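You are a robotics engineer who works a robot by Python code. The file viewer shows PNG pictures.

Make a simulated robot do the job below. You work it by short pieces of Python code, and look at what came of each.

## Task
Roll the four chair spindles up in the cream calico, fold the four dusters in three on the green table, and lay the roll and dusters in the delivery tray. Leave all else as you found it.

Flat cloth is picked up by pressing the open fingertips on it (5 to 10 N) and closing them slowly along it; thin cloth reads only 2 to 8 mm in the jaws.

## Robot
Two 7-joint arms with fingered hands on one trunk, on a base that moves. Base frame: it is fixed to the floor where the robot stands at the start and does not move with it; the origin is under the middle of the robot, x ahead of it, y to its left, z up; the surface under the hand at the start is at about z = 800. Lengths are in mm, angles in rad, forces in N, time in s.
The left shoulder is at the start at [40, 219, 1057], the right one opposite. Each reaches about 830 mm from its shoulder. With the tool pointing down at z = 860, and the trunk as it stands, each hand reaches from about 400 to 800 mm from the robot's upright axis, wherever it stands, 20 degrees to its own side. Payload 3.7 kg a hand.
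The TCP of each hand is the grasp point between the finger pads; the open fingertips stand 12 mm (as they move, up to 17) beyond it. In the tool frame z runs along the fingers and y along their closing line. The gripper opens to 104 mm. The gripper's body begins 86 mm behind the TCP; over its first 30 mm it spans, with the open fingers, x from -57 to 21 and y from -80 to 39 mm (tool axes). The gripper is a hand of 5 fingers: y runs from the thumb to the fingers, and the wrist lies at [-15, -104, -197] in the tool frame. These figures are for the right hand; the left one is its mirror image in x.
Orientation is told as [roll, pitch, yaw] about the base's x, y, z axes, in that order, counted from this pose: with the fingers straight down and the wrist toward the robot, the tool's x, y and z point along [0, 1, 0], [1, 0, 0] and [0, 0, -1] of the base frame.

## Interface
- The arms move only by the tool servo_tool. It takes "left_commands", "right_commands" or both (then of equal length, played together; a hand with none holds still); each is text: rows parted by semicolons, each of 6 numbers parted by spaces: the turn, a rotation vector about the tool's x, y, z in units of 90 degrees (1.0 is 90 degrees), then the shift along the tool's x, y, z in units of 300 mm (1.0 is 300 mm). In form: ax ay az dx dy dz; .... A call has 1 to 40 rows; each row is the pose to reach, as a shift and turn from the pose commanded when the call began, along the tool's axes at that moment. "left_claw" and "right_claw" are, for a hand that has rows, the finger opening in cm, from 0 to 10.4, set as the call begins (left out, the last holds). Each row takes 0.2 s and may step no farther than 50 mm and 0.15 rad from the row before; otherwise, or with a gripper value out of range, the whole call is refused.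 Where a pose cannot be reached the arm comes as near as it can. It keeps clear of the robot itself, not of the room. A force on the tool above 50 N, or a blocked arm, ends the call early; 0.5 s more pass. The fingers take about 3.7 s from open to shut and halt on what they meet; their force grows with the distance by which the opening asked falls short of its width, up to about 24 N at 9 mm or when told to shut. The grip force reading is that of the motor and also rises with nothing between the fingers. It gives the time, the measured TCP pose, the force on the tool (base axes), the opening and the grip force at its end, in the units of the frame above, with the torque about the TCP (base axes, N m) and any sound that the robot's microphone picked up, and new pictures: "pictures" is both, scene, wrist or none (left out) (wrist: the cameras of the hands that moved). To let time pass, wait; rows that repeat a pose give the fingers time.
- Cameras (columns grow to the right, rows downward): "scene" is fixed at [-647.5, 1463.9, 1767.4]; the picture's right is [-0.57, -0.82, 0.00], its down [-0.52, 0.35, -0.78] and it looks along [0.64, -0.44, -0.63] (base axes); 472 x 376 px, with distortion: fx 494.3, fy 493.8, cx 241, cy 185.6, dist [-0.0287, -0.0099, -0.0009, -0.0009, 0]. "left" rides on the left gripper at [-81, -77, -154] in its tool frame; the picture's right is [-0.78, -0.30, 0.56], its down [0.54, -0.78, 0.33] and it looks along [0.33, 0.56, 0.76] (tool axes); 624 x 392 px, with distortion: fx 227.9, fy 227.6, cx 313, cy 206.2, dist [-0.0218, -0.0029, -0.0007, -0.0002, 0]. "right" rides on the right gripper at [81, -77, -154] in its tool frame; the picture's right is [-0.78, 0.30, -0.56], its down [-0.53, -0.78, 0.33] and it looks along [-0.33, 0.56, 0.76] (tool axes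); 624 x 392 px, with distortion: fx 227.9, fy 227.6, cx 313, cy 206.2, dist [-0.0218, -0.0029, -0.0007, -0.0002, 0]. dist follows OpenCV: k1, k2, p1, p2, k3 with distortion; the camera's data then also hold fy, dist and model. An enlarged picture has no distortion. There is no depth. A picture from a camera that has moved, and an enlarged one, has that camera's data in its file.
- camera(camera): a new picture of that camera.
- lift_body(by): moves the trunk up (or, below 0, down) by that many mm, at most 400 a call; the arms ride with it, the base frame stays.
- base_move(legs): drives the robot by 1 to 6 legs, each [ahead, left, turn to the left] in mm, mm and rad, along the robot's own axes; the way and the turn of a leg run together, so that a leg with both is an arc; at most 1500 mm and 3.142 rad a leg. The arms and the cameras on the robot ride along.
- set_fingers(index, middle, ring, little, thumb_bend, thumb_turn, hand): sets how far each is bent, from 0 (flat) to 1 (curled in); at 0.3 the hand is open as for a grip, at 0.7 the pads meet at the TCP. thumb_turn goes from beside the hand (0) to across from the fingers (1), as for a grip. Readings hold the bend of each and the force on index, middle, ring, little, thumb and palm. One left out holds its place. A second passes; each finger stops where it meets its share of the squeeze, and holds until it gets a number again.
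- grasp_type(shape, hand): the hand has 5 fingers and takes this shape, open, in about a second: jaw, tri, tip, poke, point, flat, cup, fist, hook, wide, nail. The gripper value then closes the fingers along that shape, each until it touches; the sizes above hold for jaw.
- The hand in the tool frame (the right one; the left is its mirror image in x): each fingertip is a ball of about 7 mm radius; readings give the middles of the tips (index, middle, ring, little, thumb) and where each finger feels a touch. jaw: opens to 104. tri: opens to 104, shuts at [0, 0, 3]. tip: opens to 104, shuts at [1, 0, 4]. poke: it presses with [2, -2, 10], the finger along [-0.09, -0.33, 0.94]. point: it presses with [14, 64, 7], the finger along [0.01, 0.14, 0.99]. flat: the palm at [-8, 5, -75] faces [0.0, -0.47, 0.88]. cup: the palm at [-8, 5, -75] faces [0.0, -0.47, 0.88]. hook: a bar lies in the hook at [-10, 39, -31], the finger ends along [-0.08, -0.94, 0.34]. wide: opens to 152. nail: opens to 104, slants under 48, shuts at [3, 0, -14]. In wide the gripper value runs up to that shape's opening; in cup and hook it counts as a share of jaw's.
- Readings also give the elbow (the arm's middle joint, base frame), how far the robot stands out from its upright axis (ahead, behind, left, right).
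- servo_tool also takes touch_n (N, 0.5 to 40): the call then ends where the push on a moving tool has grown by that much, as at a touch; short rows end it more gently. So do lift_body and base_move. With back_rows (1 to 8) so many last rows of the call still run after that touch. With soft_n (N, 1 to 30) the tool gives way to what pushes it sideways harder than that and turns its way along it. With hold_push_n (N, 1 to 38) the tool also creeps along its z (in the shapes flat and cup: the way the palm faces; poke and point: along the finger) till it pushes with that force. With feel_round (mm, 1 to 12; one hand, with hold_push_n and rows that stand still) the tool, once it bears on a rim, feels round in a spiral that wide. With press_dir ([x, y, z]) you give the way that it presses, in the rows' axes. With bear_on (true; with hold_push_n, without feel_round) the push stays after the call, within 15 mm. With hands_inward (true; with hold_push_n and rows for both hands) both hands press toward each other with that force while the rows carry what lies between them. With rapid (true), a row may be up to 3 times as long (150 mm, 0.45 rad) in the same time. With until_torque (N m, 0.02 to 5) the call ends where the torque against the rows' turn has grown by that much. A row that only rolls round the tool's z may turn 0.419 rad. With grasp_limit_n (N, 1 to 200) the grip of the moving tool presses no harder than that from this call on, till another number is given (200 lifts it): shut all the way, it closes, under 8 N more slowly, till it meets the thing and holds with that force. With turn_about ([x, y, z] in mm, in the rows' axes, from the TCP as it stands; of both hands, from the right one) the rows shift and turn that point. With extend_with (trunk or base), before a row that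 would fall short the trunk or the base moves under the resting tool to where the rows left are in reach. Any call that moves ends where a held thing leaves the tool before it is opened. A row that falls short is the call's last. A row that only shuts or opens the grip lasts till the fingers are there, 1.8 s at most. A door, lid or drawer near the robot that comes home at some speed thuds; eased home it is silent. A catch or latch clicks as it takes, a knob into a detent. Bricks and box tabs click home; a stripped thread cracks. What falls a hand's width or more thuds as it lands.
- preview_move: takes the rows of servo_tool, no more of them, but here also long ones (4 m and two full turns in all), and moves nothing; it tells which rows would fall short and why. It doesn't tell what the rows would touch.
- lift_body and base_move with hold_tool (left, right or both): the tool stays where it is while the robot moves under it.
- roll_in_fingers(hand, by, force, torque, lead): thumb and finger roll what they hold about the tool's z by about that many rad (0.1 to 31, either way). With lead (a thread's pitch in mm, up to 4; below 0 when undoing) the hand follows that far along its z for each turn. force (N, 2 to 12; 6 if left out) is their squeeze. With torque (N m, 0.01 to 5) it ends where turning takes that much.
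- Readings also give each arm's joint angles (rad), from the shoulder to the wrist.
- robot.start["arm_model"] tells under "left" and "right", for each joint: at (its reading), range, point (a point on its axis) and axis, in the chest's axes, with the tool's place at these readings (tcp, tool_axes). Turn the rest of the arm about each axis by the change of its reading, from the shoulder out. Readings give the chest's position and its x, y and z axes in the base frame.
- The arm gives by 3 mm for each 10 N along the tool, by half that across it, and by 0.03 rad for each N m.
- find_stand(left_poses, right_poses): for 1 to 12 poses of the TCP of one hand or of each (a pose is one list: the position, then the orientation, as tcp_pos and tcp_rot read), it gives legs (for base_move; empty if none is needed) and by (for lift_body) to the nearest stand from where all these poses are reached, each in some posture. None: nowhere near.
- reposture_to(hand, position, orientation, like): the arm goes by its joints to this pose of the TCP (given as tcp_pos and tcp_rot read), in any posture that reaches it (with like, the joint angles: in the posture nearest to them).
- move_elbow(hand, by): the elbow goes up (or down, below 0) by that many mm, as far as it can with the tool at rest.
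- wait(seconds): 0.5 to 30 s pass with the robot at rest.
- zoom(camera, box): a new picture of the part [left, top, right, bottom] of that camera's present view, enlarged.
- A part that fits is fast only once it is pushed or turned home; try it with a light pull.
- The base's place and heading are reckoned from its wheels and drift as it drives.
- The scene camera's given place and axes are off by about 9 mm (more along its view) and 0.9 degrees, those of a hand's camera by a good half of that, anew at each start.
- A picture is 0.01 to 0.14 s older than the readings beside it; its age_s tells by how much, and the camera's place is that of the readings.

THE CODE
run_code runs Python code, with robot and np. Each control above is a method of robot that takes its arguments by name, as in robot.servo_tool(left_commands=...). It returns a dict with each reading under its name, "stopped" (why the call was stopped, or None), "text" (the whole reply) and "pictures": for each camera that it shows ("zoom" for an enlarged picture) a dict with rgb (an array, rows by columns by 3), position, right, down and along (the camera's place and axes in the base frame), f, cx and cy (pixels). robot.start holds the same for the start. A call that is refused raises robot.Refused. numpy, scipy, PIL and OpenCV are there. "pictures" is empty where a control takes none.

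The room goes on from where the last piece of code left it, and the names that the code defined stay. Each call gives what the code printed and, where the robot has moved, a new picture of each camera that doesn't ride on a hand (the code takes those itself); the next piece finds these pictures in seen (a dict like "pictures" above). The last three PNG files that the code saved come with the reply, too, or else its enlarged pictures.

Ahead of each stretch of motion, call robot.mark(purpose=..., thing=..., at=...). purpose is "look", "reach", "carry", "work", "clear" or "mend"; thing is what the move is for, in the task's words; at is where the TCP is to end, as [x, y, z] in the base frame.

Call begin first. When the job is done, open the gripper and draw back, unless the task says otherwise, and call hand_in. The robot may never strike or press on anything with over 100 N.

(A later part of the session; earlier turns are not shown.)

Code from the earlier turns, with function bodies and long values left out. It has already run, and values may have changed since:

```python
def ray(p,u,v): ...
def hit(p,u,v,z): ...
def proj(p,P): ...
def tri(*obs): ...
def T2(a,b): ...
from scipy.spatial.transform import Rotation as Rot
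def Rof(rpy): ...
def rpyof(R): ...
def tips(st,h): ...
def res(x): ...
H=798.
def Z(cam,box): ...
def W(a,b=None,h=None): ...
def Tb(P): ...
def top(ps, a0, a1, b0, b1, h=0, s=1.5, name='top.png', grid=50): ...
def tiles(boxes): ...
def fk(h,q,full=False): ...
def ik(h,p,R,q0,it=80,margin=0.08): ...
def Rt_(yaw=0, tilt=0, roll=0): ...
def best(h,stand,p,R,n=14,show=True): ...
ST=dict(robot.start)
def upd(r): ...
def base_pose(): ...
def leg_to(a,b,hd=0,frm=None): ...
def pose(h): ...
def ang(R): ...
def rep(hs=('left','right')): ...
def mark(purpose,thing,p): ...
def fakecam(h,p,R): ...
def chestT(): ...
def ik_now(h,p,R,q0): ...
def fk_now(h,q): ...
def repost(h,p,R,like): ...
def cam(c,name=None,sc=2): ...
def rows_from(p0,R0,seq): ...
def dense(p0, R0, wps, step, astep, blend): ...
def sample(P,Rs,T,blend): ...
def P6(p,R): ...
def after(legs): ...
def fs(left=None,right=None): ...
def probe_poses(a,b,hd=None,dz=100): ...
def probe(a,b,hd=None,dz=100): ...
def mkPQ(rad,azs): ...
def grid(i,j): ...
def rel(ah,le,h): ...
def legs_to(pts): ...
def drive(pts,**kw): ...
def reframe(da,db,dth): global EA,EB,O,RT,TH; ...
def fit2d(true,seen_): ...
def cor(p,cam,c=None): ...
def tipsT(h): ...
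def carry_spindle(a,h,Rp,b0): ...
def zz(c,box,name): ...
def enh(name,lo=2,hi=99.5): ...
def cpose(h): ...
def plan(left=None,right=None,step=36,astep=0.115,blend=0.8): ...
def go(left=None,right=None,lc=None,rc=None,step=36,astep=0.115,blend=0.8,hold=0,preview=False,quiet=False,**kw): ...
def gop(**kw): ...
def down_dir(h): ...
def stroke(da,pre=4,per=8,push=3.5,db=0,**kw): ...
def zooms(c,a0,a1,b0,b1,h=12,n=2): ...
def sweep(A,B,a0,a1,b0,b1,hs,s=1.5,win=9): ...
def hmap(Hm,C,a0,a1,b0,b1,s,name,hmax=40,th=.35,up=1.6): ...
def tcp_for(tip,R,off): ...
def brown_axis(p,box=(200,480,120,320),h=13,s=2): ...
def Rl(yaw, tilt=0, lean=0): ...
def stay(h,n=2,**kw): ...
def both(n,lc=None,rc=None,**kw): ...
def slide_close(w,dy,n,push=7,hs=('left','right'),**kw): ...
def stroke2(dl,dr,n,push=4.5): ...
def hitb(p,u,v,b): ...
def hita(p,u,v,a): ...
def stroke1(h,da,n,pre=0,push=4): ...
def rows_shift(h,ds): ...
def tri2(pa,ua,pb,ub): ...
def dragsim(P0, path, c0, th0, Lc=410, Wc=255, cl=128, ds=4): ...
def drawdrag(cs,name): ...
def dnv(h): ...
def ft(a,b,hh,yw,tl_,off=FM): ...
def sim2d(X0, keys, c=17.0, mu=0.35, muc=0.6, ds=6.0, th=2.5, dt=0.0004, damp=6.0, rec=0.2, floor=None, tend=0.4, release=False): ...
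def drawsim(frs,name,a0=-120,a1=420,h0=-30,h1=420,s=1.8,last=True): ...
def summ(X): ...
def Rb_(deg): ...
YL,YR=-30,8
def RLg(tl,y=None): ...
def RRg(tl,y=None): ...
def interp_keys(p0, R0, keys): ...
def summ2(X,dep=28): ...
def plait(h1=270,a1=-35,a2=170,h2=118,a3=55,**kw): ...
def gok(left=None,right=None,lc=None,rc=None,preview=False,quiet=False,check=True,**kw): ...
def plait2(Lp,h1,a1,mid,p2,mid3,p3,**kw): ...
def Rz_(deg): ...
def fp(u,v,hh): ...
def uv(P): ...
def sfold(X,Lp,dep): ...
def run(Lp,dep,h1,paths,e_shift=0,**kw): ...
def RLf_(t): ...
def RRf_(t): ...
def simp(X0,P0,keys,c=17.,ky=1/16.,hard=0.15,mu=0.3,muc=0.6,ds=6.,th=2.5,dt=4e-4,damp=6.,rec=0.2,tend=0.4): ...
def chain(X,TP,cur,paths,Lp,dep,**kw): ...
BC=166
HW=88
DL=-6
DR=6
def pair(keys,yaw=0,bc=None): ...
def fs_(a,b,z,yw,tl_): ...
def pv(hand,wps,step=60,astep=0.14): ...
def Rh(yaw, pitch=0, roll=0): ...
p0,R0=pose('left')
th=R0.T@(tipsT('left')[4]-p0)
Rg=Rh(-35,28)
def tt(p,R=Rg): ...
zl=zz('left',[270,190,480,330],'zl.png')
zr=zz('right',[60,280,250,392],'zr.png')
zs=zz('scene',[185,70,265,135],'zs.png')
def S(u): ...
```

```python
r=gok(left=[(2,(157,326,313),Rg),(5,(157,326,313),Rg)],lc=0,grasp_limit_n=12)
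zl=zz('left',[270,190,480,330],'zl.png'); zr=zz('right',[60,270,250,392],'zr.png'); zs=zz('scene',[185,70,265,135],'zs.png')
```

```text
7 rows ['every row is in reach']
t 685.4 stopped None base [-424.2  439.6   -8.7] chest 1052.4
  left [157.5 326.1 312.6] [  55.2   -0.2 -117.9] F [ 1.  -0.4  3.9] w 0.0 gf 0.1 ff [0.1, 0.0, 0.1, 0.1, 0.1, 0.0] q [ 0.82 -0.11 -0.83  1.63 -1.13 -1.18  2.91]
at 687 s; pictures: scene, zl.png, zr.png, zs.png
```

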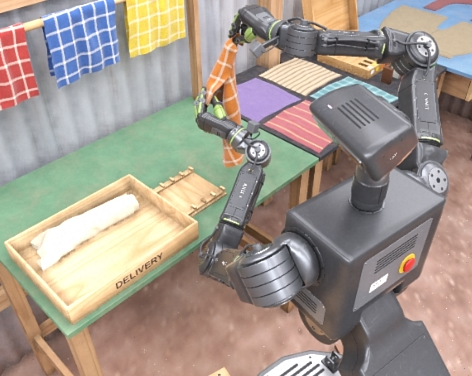

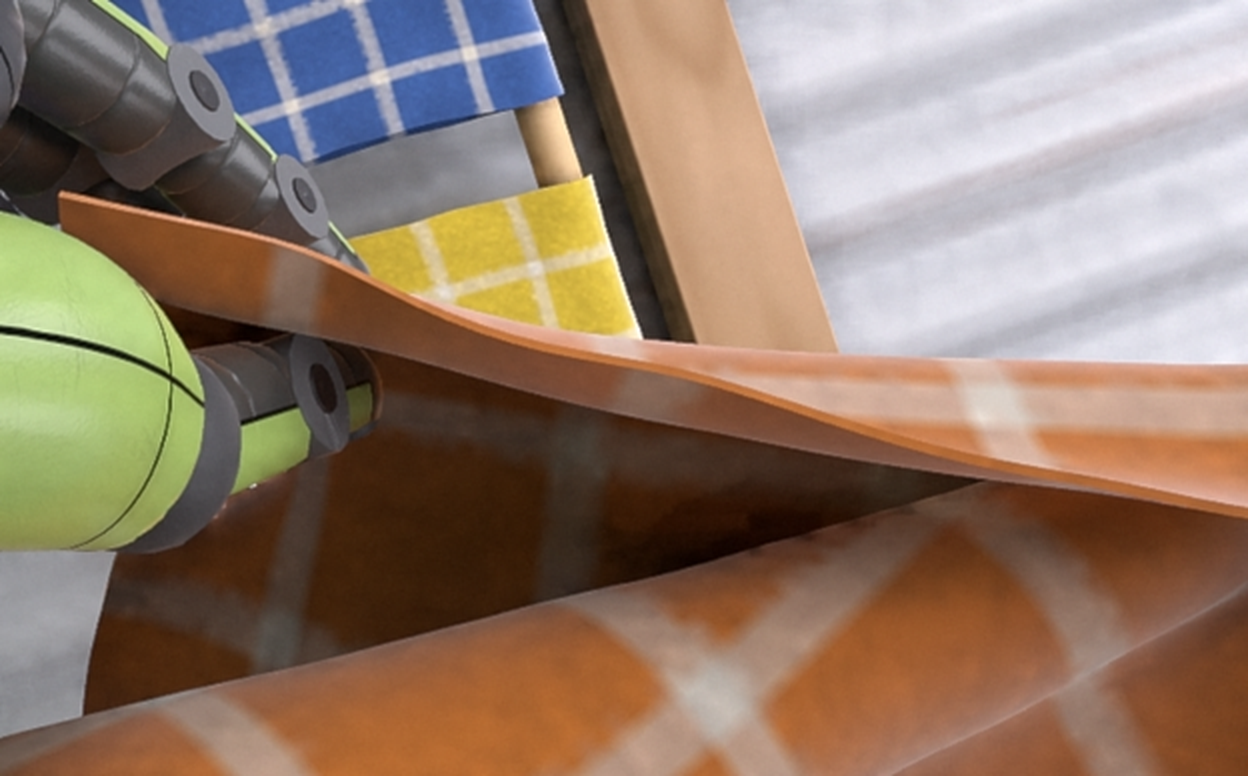

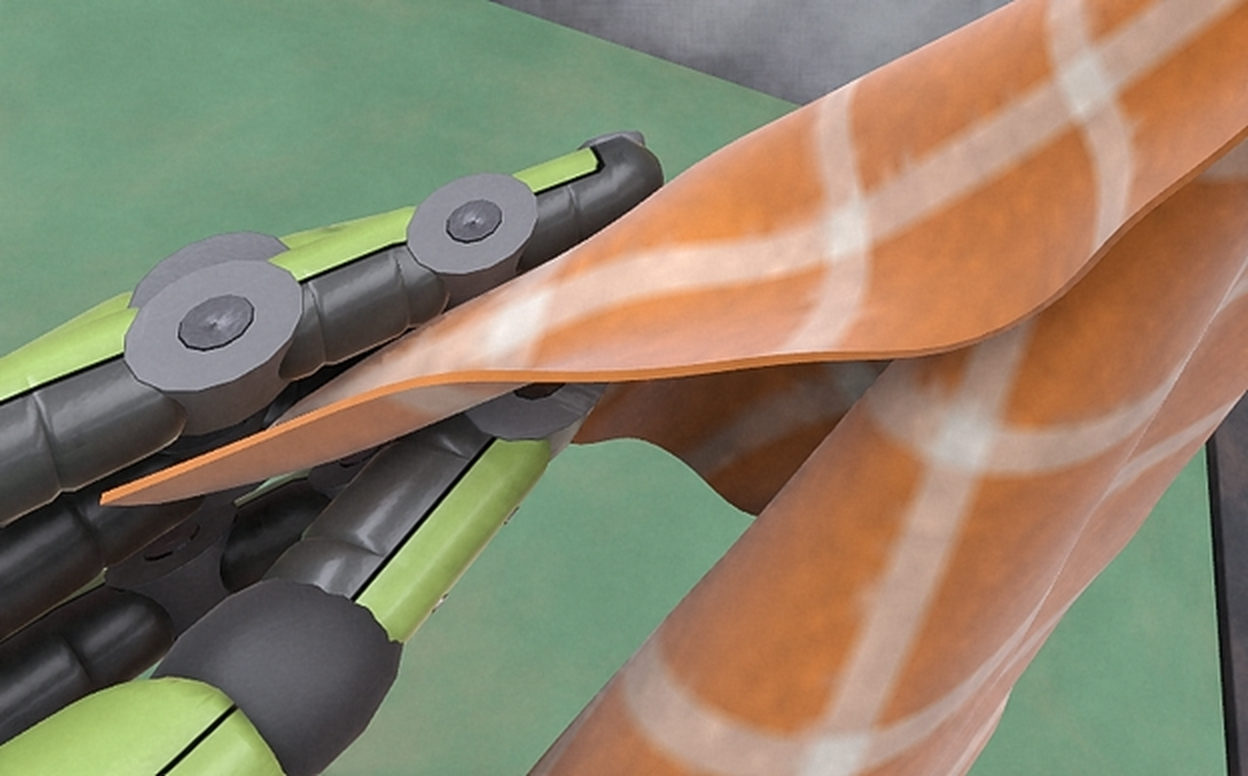

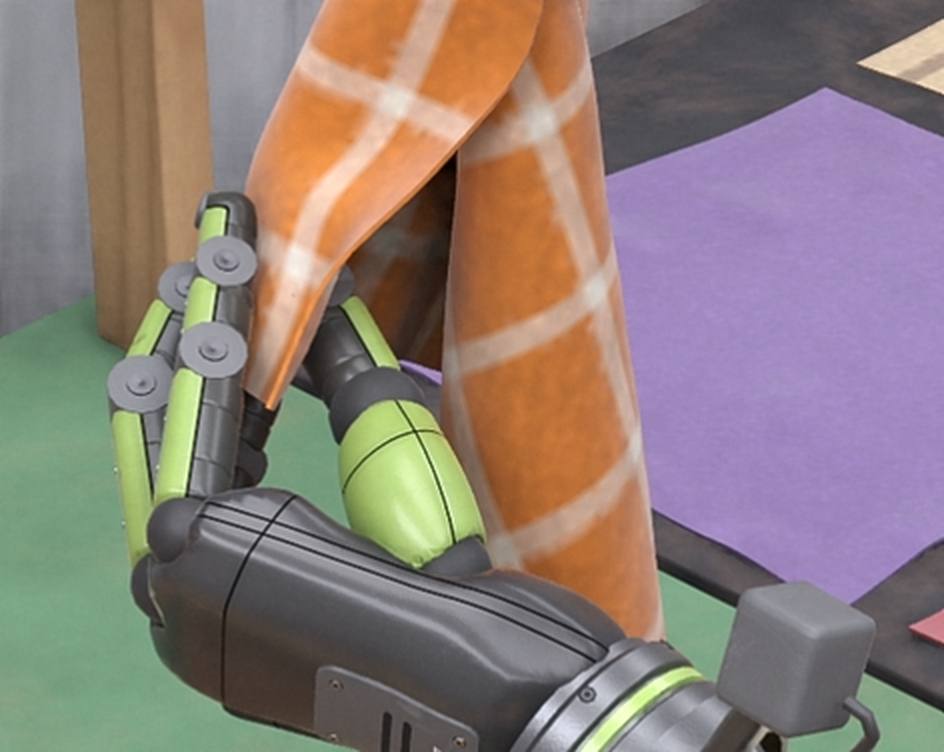

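```python
upd(robot.wait(seconds=0.5)); rep()
print(BC,HW,DL,DR,YL,YR)
print(ang(RLg(48)),ang(RRg(48)))
print(np.degrees(np.linalg.norm(Rot.from_matrix(Rg.T@RLg(48)).as_rotvec())), Rot.from_matrix(Rg.T@RLg(48)).as_rotvec())
print(Tb(ST['right_elbow']) if 'right_elbow' in ST else [k for k in ST])
```

```text
t 687.2 stopped None base [-424.2  439.6   -8.7] chest 1052.4
  left [157.3 326.1 312.7] [  55.2   -0.2 -117.9] F [ 1.1 -0.4  3.8] w 0.0 gf 12.2 ff [0.0, 0.0, 0.0, 0.1, 0.0, 0.0] q [ 0.82 -0.11 -0.83  1.63 -1.13 -1.18  2.91]
  right [121.4 261.5 454.1] [-6.6 47.9 -0.2] F [-0.3 -0.4  1.4] w 0.0 gf 12.0 ff [0.1, 0.0, 0.1, 0.0, 0.0, 0.0] q [-0.77  2.56  1.41  1.77  0.88 -1.17  1.36]
166 88 -6 6 -30 8
[ -3.77870168  48.60528031 -27.0690277 ] [ 1.03957367 48.04372743  7.19682712]
91.00194683387592 [0.71036885 0.94505837 1.06060623]
[-253.43002661   31.07144975  451.        ]
at 687 s; pictures: scene
```

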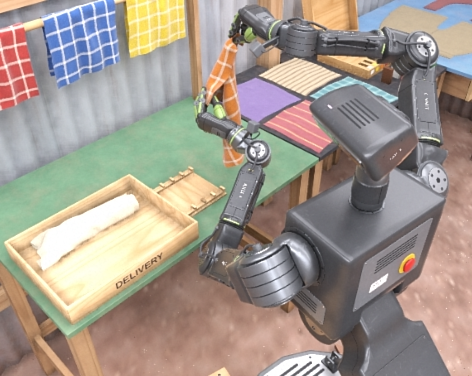

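```python
Rr0=cpose('right')[1]
def mid(Ra,Rb,f): return Ra@Rot.from_rotvec(Rot.from_matrix(Ra.T@Rb).as_rotvec()*f).as_matrix()
mark('carry','orange duster',(152,254,372))
kw=dict(left=[(6,(165,305,368),mid(Rg,RLg(48),.5)),(6,(152,252,374),RLg(48))],right=[(6,(140,165,430),mid(Rr0,RRg(48),.5)),(6,(152,82,386),RRg(48))])
r=gok(**kw)
if r:
    pl=cam('left','pl.png'); pr=cam('right','pr.png'); zs=zz('scene',[170,30,330,160],'zs.png')
```

```text
12 rows ['every row is in reach']
t 690.7 stopped None base [-424.3  439.6   -8.7] chest 1051.5
  left [152.2 252.1 373.7] [ -3.9  48.5 -27. ] F [ 0.1 -0.2  1.7] w 0.0 gf 12.2 ff [0.0, 0.0, 0.0, 0.0, 0.0, 0.0] q [ 1.58  0.13 -1.07  1.61  0.23 -1.26  1.34]
  right [151.5  81.8 386.2] [ 1.  48.4  6.9] F [-0.4 -0.5  1.3] w 0.0 gf 12.2 ff [0.1, 0.0, 0.0, 0.2, 0.0, 0.0] q [-0.86  2.1   1.21  1.66  1.1  -0.45  0.9 ]
at 691 s; pictures: scene, pl.png, pr.png, zs.png
```

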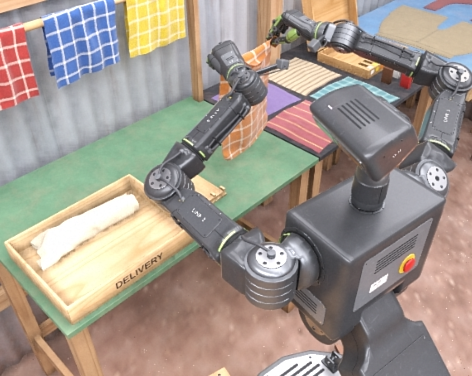

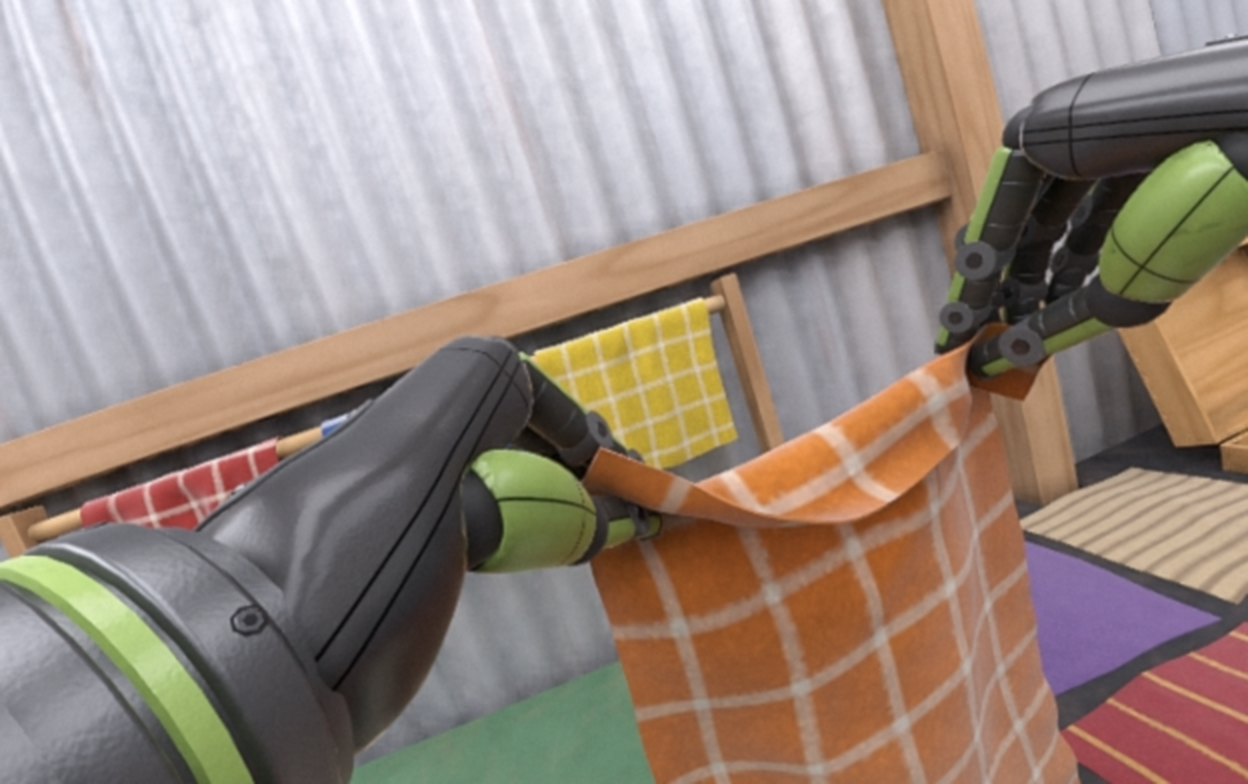

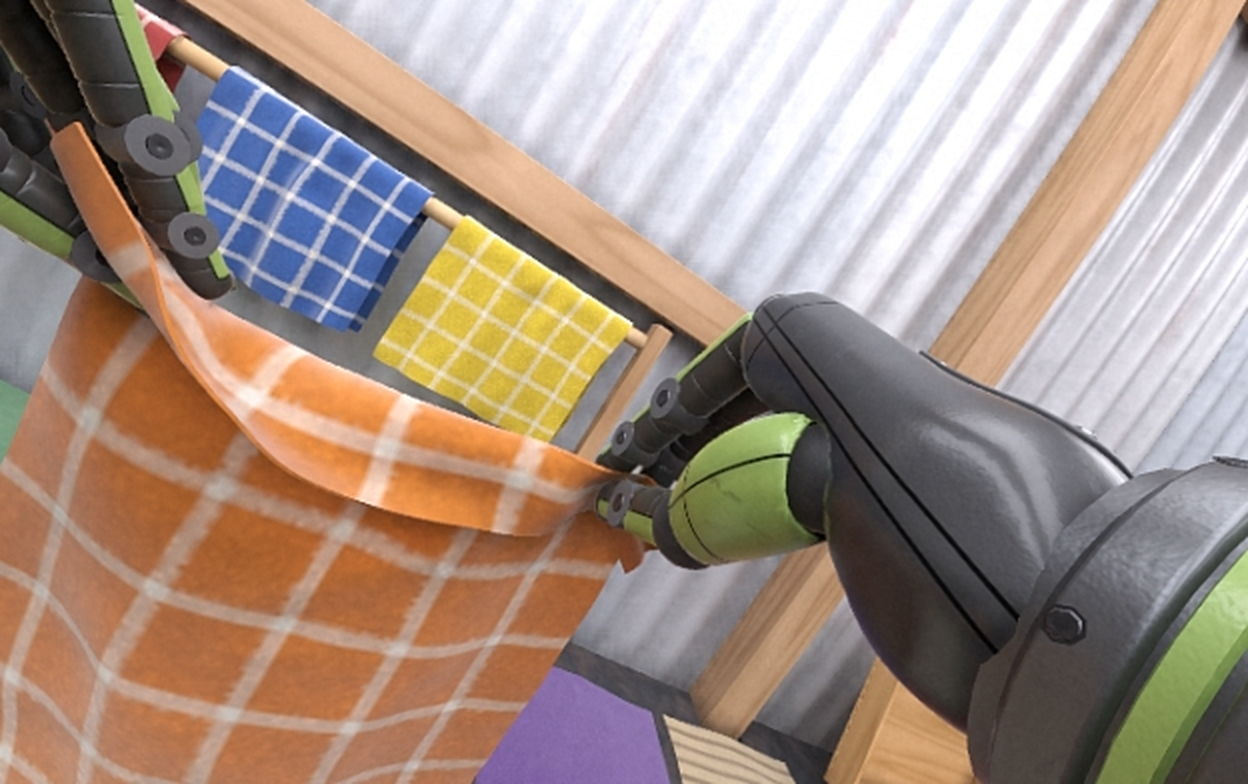

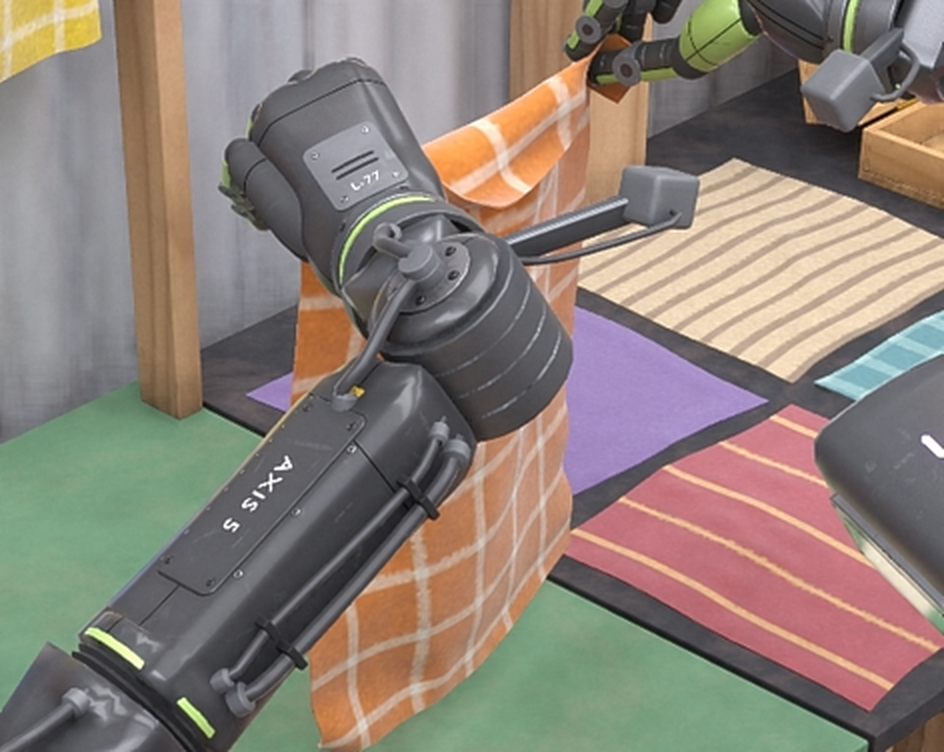

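```python
z1=zz('right',[240,205,350,300],'z1.png'); z2=zz('left',[440,135,550,235],'z2.png'); z3=zz('scene',[205,105,285,170],'z3.png')
```

```text
at 691 s; pictures: z1.png, z2.png, z3.png
```

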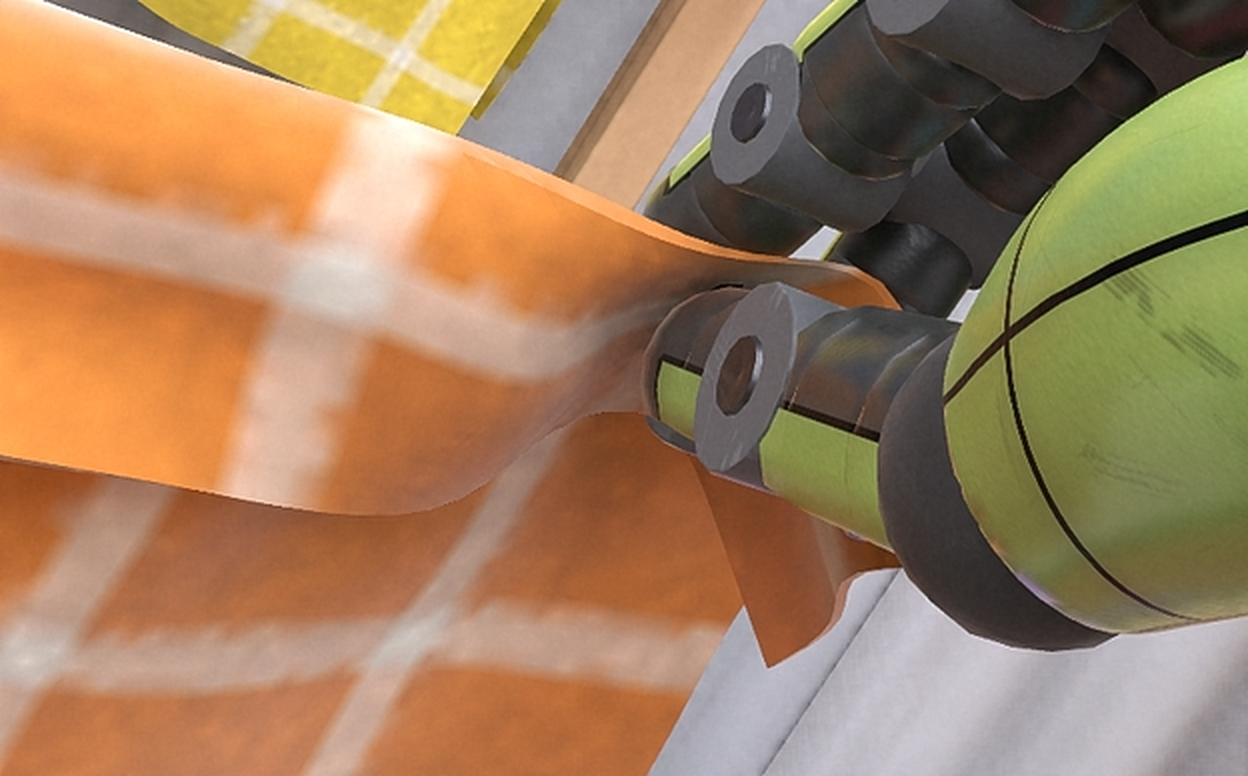

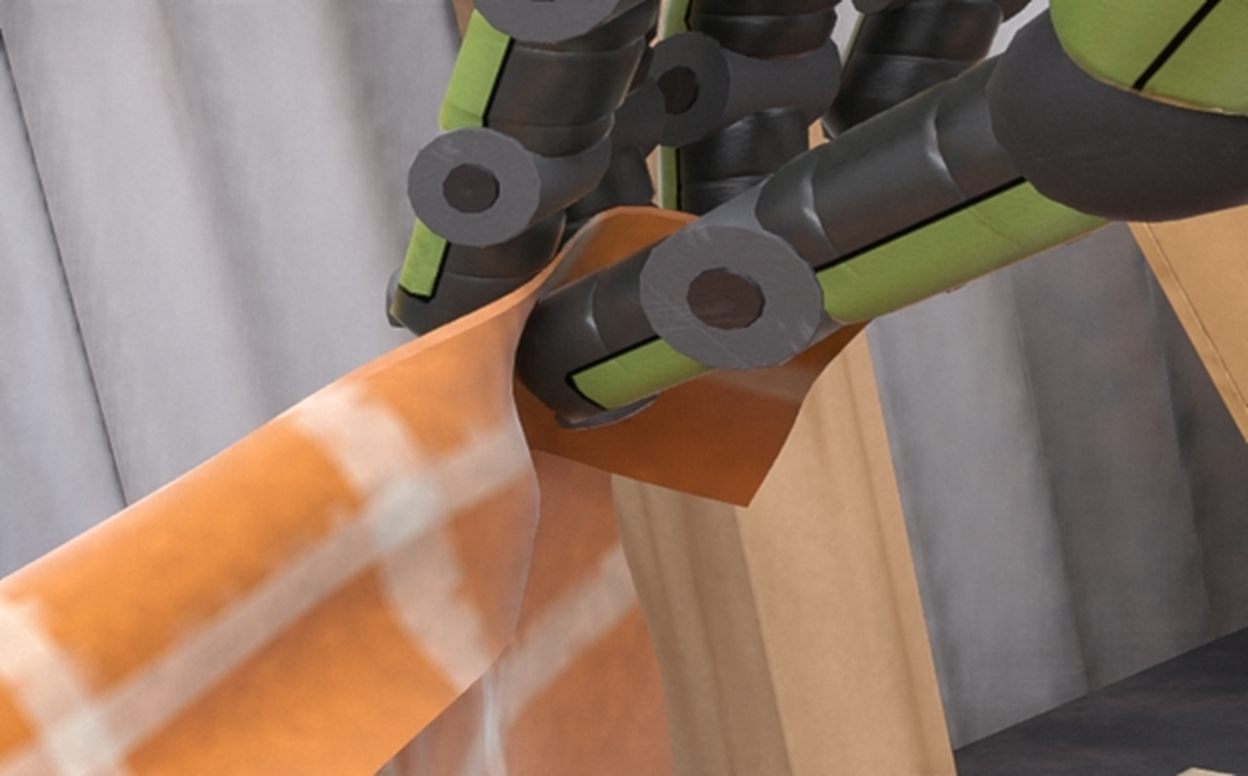

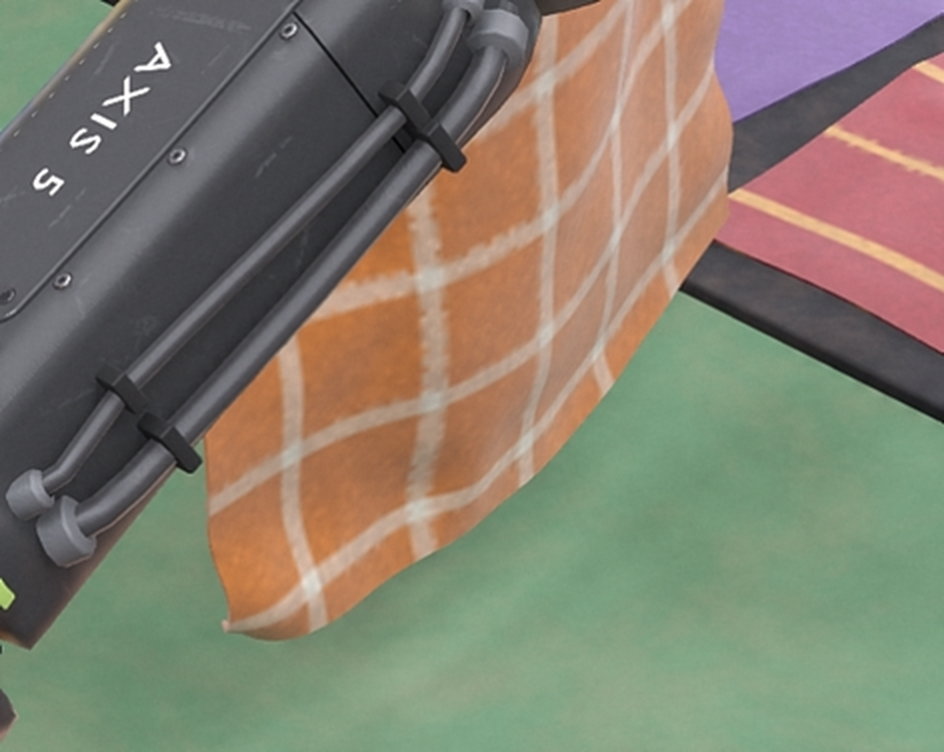

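```python
def RhR(yaw,pitch=0,roll=0):  # right handshake: fingers right, thumb left
    R=np.array([[0,0,1.],[0,-1,0],[1,0,0]])
    return Rz_(yaw)@Rb_(pitch)@R@Rot.from_euler('z',roll,degrees=True).as_matrix()
print(np.linalg.det(RhR(0)))
Rm=mid(RRg(48),RhR(30,10),.5)
gok(left=[(7,(135,280,445),RLg(48)),(7,(135,280,445),RLg(48))],right=[(7,(135,170,345),Rm),(7,(55,160,262),RhR(30,10))],preview=True)
print(robot.preview_move(right_commands='0 0 0 0 0 0')['text'])
```

```text
1.0
14 rows ['right hand would fall short: row 11, 12, 13, 14 (row 11: joint 1, 7 at its end (1 is at the shoulder); short by 17.0 mm and 0.122 rad; another posture of the arm reaches the last pose; with extend_with the robot looks for a place from which the rows are in reach)']
every row is in reach
right fingertips at the last pose, as now bent (base frame): [[437.0, 623.0, 1184.0], [442.0, 605.0, 1182.0], [442.0, 587.0, 1181.0], [439.0, 570.0, 1190.0], [430.0, 615.0, 1176.0]]
at 691 s; pictures: scene
```

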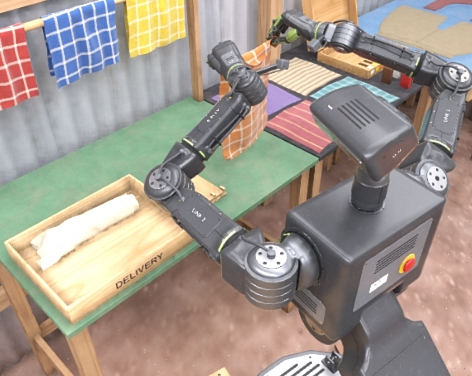

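```python
st=(-424.3,439.6,-8.7,1052)
for p,R in [((152,82,386),RRg(48)),((135,170,345),Rm),((55,160,262),RhR(30,10)),((160,215,300),RhR(35,28))]:
    o=best('right',st,p,R,n=24,show=False)
    print(p)
    for m,q,e in sorted(o,key=lambda t:t[1][0]): print('   ',round(m,2),q.round(2),e.round())
```

```text
(152, 82, 386)
    0.41 [-0.74  2.12  1.05  1.68  1.1  -0.4   0.96] [ 169. -483.  126.]
    0.37 [-0.56  2.2   0.78  1.68  1.03 -0.28  1.16] [ 157. -471.  158.]
    0.36 [-0.55  2.2   0.76  1.68  1.01 -0.27  1.19] [ 156. -469.  162.]
    0.36 [-0.55  2.2   0.75  1.68 -2.13  0.27 -1.96] [ 156. -469.  162.]
    0.34 [-0.51  2.23  0.7   1.68  0.97 -0.24  1.26] [ 154. -465.  170.]
    0.27 [-0.43  2.3   0.55  1.68  0.74 -0.17  1.57] [ 148. -451.  191.]
    0.14 [-0.35  2.42  0.36  1.68 -0.14 -0.12  2.58] [ 141. -426.  222.]
    0.58 [ 1.19  0.3   0.1   1.68  0.59 -1.43 -0.04] [ 328. -318.  -94.]
    0.51 [ 1.21  0.18  0.21  1.68  0.5  -1.49 -0.15] [ 338. -283.  -92.]
    0.84 [ 1.23  0.66 -0.28  1.68  0.84 -1.17  0.26] [ 286. -411.  -68.]
    0.84 [ 1.24  0.7  -0.33  1.68  0.86 -1.14  0.29] [ 281. -420.  -62.]
    0.84 [ 1.29  0.79 -0.45  1.68  0.91 -1.06  0.36] [ 267. -440.  -47.]
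    0.24 [ 1.3   0.8  -0.48  1.68 -2.22  1.05 -2.77] [ 264. -443.  -44.]
    0.84 [ 1.35  0.86 -0.57  1.68  0.95 -0.99  0.42] [ 255. -454.  -32.]
    0.84 [ 1.36  0.87 -0.6   1.68  0.96 -0.97  0.44] [ 252. -457.  -28.]
    0.84 [ 1.52  0.98 -0.87  1.68  1.02 -0.85  0.54] [ 231. -476.    3.]
    0.84 [ 1.56  0.99 -0.93  1.68  1.03 -0.82  0.56] [ 227. -479.   10.]
    0.84 [ 1.73  1.04 -1.17  1.68  1.07 -0.73  0.64] [ 213. -486.   35.]
    0.84 [ 2.03  1.07 -1.58  1.68  1.1  -0.58  0.77] [ 192. -491.   74.]
    0.34 [ 2.49  0.99 -2.22  1.68 -2.07  0.34 -2.1 ] [ 164. -478.  141.]
    0.08 [ 2.56 -0.32  2.33  1.68  2.26  1.11  1.39] [ 220. -136.  248.]
    0.08 [ 2.56 -0.32  2.33  1.68 -0.88 -1.11 -1.75] [ 220. -136.  248.]
(135, 170, 345)
    0.08 [-1.07  2.1   1.25  2.03  0.16 -0.76  2.52] [ 197. -486.   78.]
    0.09 [-1.07  2.1   1.25  2.03  0.16 -0.76  2.53] [ 197. -486.   79.]
    0.08 [-0.46  2.49  0.38  2.03 -0.17 -0.76 -2.89] [ 171. -409.  220.]
    0.48 [ 0.85  0.29 -0.07  2.03  0.36 -1.17  1.01] [ 282. -311. -186.]
    0.48 [ 0.85  0.32 -0.1   2.03  0.37 -1.16  1.05] [ 281. -320. -183.]
    0.43 [ 0.86  0.03  0.11  2.03  0.31 -1.26  0.73] [ 293. -233. -193.]
    0.1 [ 0.86  0.37 -0.13  2.03 -2.77  1.14 -2.04] [ 278. -333. -179.]
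    0.48 [ 0.87  0.46 -0.2   2.03  0.38 -1.1   1.2 ] [ 273. -358. -169.]
    0.48 [ 0.89  0.51 -0.25  2.03  0.39 -1.08  1.26] [ 269. -373. -161.]
    0.48 [ 0.9   0.54 -0.27  2.03  0.39 -1.07  1.29] [ 267. -379. -157.]
    0.11 [ 0.9   0.55 -0.28  2.03 -2.75  1.07 -1.84] [ 267. -381. -156.]
    0.11 [ 0.9   0.55 -0.28  2.03 -2.75  1.07 -1.84] [ 266. -383. -155.]
    0.11 [ 0.92  0.61 -0.34  2.03 -2.75  1.04 -1.76] [ 262. -398. -144.]
    0.48 [ 1.    0.75 -0.49  2.03  0.38 -0.98  1.56] [ 251. -430. -114.]
    0.48 [ 1.01  0.75 -0.5   2.03  0.38 -0.98  1.56] [ 251. -431. -113.]
    0.48 [ 1.07  0.83 -0.61  2.03  0.37 -0.94  1.67] [ 244. -447.  -92.]
    0.09 [ 1.08  0.84 -0.62  2.03 -2.77  0.94 -1.46] [ 243. -449.  -91.]
    0.09 [ 1.1   0.85 -0.65  2.03 -2.77  0.93 -1.44] [ 242. -452.  -86.]
    0.48 [ 1.12  0.87 -0.68  2.03  0.36 -0.92  1.73] [ 240. -455.  -81.]
    0.48 [ 1.18  0.91 -0.77  2.03  0.35 -0.9   1.81] [ 235. -464.  -66.]
    0.48 [ 1.5   1.03 -1.18  2.03  0.29 -0.83  2.1 ] [ 218. -485.   -6.]
(55, 160, 262)
    0.13 [-0.86  2.21  0.56  2.38 -0.31 -1.35 -2.41] [ 202. -470.  115.]
    0.13 [ 0.3   0.19 -0.01  2.38  0.05 -0.97  1.84] [ 153. -282. -291.]
    0.13 [ 0.3   0.21 -0.01  2.38  0.05 -0.97  1.85] [ 153. -285. -290.]
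    0.13 [ 0.33 -0.13  0.15  2.38  0.18 -1.01  1.43] [ 160. -184. -292.]
    0.13 [ 0.35 -0.23  0.21  2.38  0.21 -1.03  1.3 ] [ 164. -153. -285.]
    0.13 [ 0.35  0.56 -0.21  2.38 -0.1  -0.98  2.32] [ 151. -386. -248.]
    0.11 [ 0.36 -0.29  0.24  2.38  0.23 -1.04  1.23] [ 166. -135. -279.]
    0.09 [ 1.44  1.18 -1.6   2.38 -0.32 -1.19 -2.91] [ 178. -507.  -19.]
    0.1 [ 1.45  1.18 -1.61  2.38 -0.32 -1.2  -2.91] [ 178. -507.  -18.]
    0.12 [ 1.5   1.18 -1.66  2.38 -0.32 -1.2  -2.89] [ 179. -507.  -12.]
    0.13 [ 1.57  1.18 -1.74  2.38 -0.32 -1.21 -2.86] [ 180. -507.   -4.]
    0.13 [ 1.63  1.17 -1.82  2.38 -0.32 -1.22 -2.83] [ 181. -506.    4.]
    0.13 [ 2.16  1.02 -2.43  2.38 -0.32 -1.32 -2.53] [ 196. -485.   85.]
(160, 215, 300)
    0.21 [ 0.5  -0.19 -0.01  1.91  0.05 -0.46  1.66] [ 208. -160. -263.]
    0.19 [ 0.5  -0.21  0.01  1.91  0.08 -0.46  1.61] [ 207. -154. -262.]
    0.16 [ 0.5  -0.24  0.03  1.91  0.13 -0.47  1.54] [ 206. -145. -260.]
    0.13 [ 0.5  -0.28  0.06  1.91  0.17 -0.47  1.47] [ 205. -136. -258.]
    0.48 [ 0.53  0.08 -0.22  1.91 -0.33 -0.5   2.3 ] [ 218. -241. -263.]
    0.55 [ 0.55  0.14 -0.28  1.91 -0.4  -0.53  2.44] [ 221. -261. -258.]
    0.36 [ 0.77  0.53 -0.7   1.91  2.5   0.78 -0.03] [ 246. -371. -191.]
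    0.38 [ 0.84  0.6  -0.82  1.91  2.49  0.84  0.08] [ 251. -387. -171.]
    0.38 [ 0.84  0.6  -0.82  1.91  2.48  0.84  0.08] [ 251. -388. -170.]
    0.38 [ 0.87  0.62 -0.86  1.91  2.48  0.86  0.12] [ 253. -393. -163.]
    0.38 [ 0.89  0.63 -0.88  1.91  2.48  0.87  0.14] [ 254. -396. -158.]
    0.38 [ 1.02  0.7  -1.07  1.91  2.49  0.95  0.27] [ 261. -413. -125.]
    0.2 [ 1.1   0.73 -1.17  1.91 -0.65 -1.   -2.8 ] [ 265. -419. -106.]
    0.35 [ 1.29  0.77 -1.41  1.91 -0.62 -1.09 -2.66] [ 273. -428.  -64.]
    0.19 [ 2.02  0.57 -2.38  1.91 -0.39 -1.41 -2.06] [ 294. -381.  107.]
at 691 s; pictures: none, as the robot has not moved
```

```python
mark('mend','orange duster',(135,285,445))
r=gok(left=[(4,(140,275,440),RLg(48))],right=[(4,(140,135,360),RRg(48))])
r=gok(left=[(5,(135,285,447),RLg(48))],right=[(2,(135,135,358),RRg(48)),(3,(75,100,375),RRg(48))],rc=44)
pl=cam('left','pl.png'); pr=cam('right','pr.png'); zs=zz('scene',[150,20,310,150],'zs.png')
```

```text
4 rows ['every row is in reach']
t 692.5 stopped None base [-424.2  439.6   -8.7] chest 1052.6
  left [141.5 275.  439.8] [ -3.7  48.4 -27.1] F [ 0.  -0.3  1.5] w 0.0 gf 11.7 ff [0.0, 0.0, 0.1, 0.0, 0.0, 0.1] q [ 1.69  0.14 -0.97  1.58  0.36 -1.31  1.24]
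  right [139.9 136.  360.3] [ 1.  48.2  7.3] F [ 0.  -0.8  1.6] w 0.0 gf 11.7 ff [0.0, 0.0, 0.1, 0.1, 0.0, 0.1] q [-0.87  2.12  1.18  1.84  0.78 -0.54  1.27]
5 rows ['every row is in reach']
t 695.0 stopped None base [-424.2  439.6   -8.7] chest 1051.6
  left [135.7 285.7 447. ] [ -3.7  48.5 -27.1] F [ 0.2 -0.6  1.4] w 0.0 gf 11.5 ff [0.1, 0.0, 0.0, 0.1, 0.1, 0.0] q [ 1.71  0.17 -0.97  1.6   0.4  -1.33  1.24]
  right [ 74.5 101.  375.1] [ 1.1 48.1  7.3] F [-0.1 -0.6  1.3] w 43.3 gf 0.1 ff [0.0, 0.0, 0.0, 0.0, 0.0, 0.0] q [-0.67  1.92  1.12  1.98  1.01 -0.57  1.03]
at 697 s; pictures: scene, pl.png, pr.png, zs.png
```

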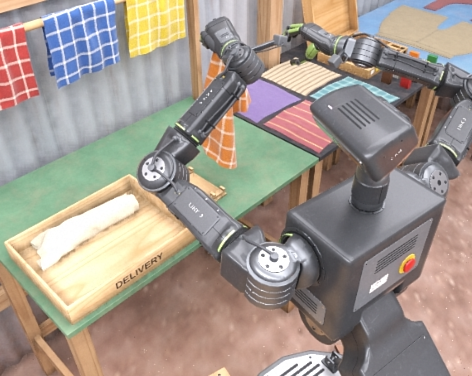

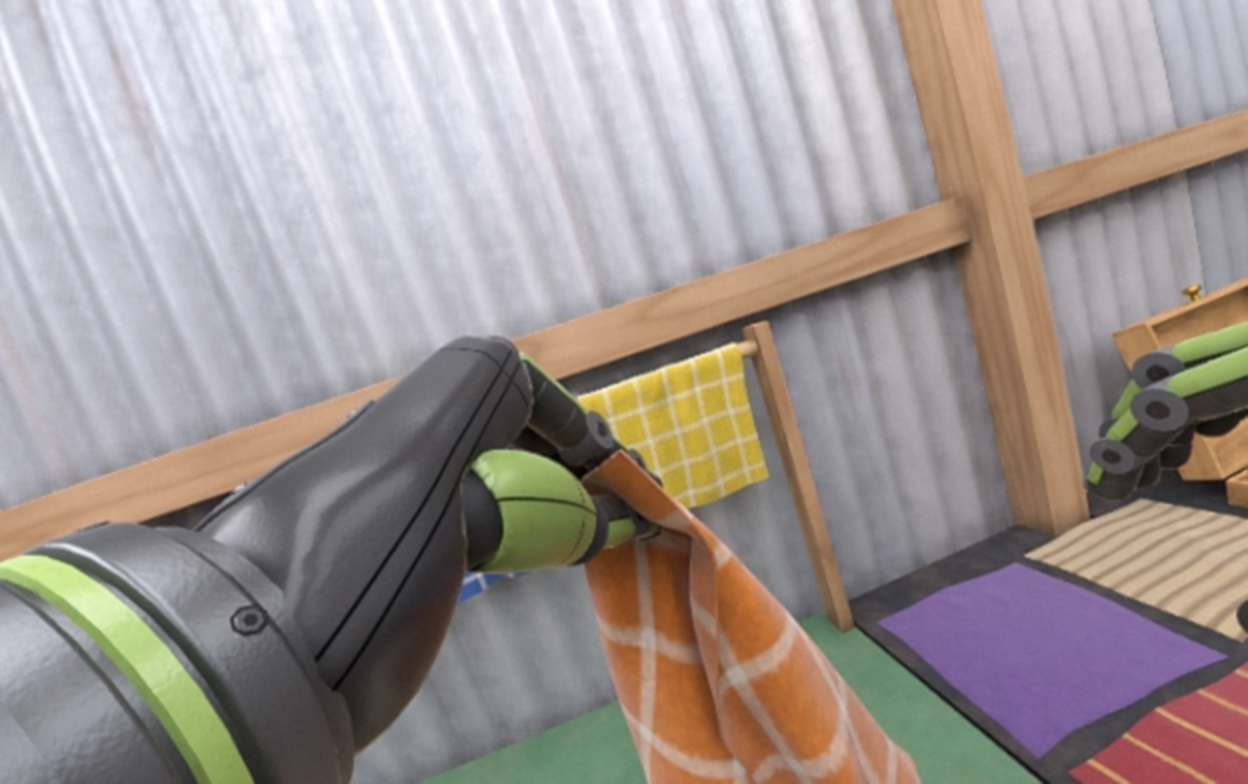

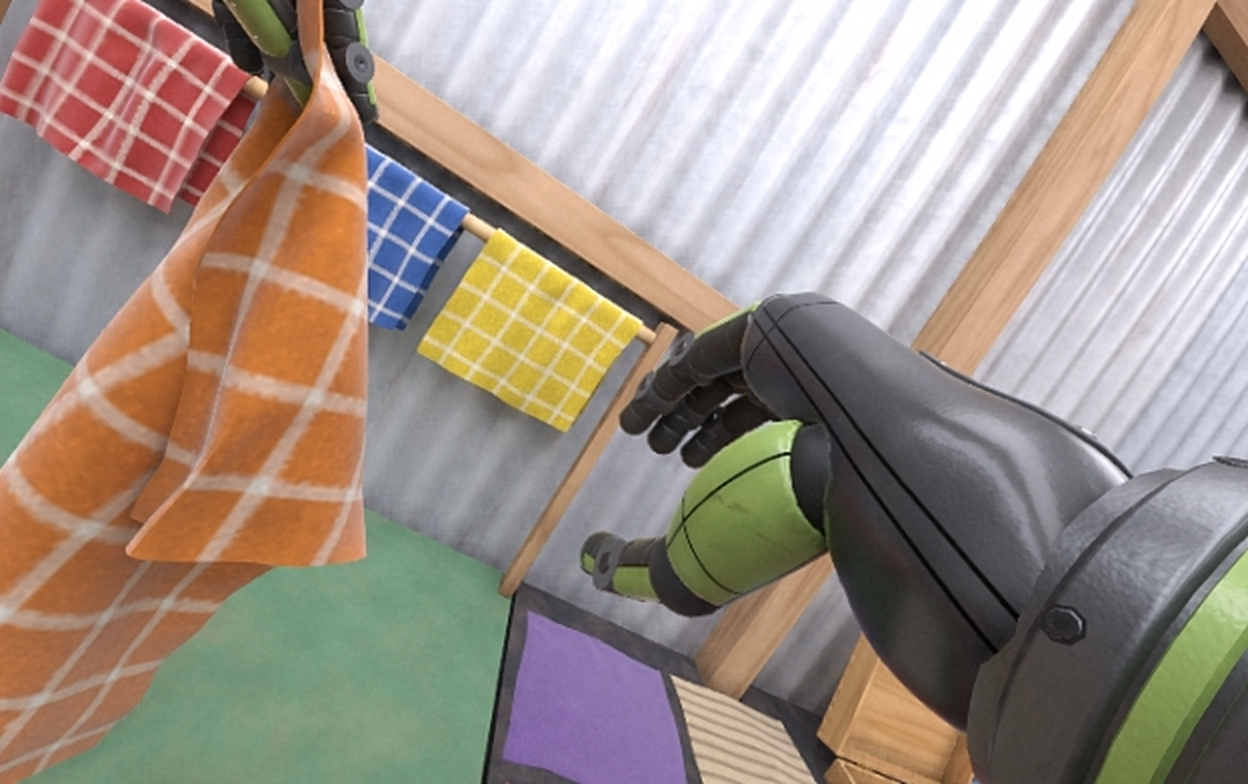

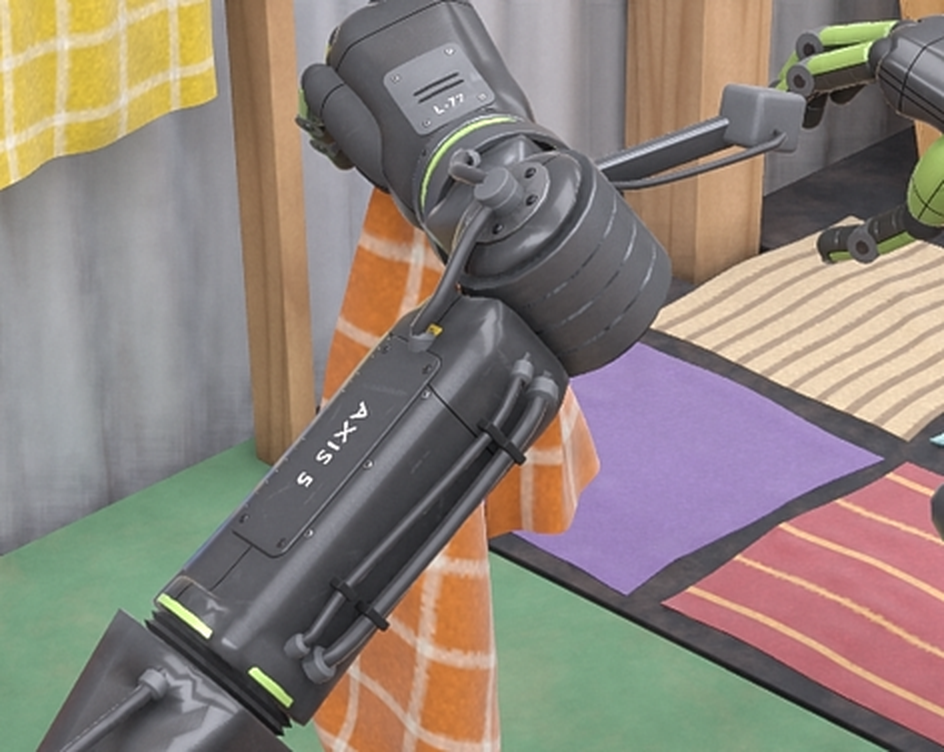

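```python
zr=zz('right',[20,160,230,320],'zr.png'); zl=zz('left',[290,270,480,392],'zl.png'); zs=zz('scene',[205,70,270,125],'zs.png')
```

```text
at 699 s; pictures: zr.png, zl.png, zs.png
```

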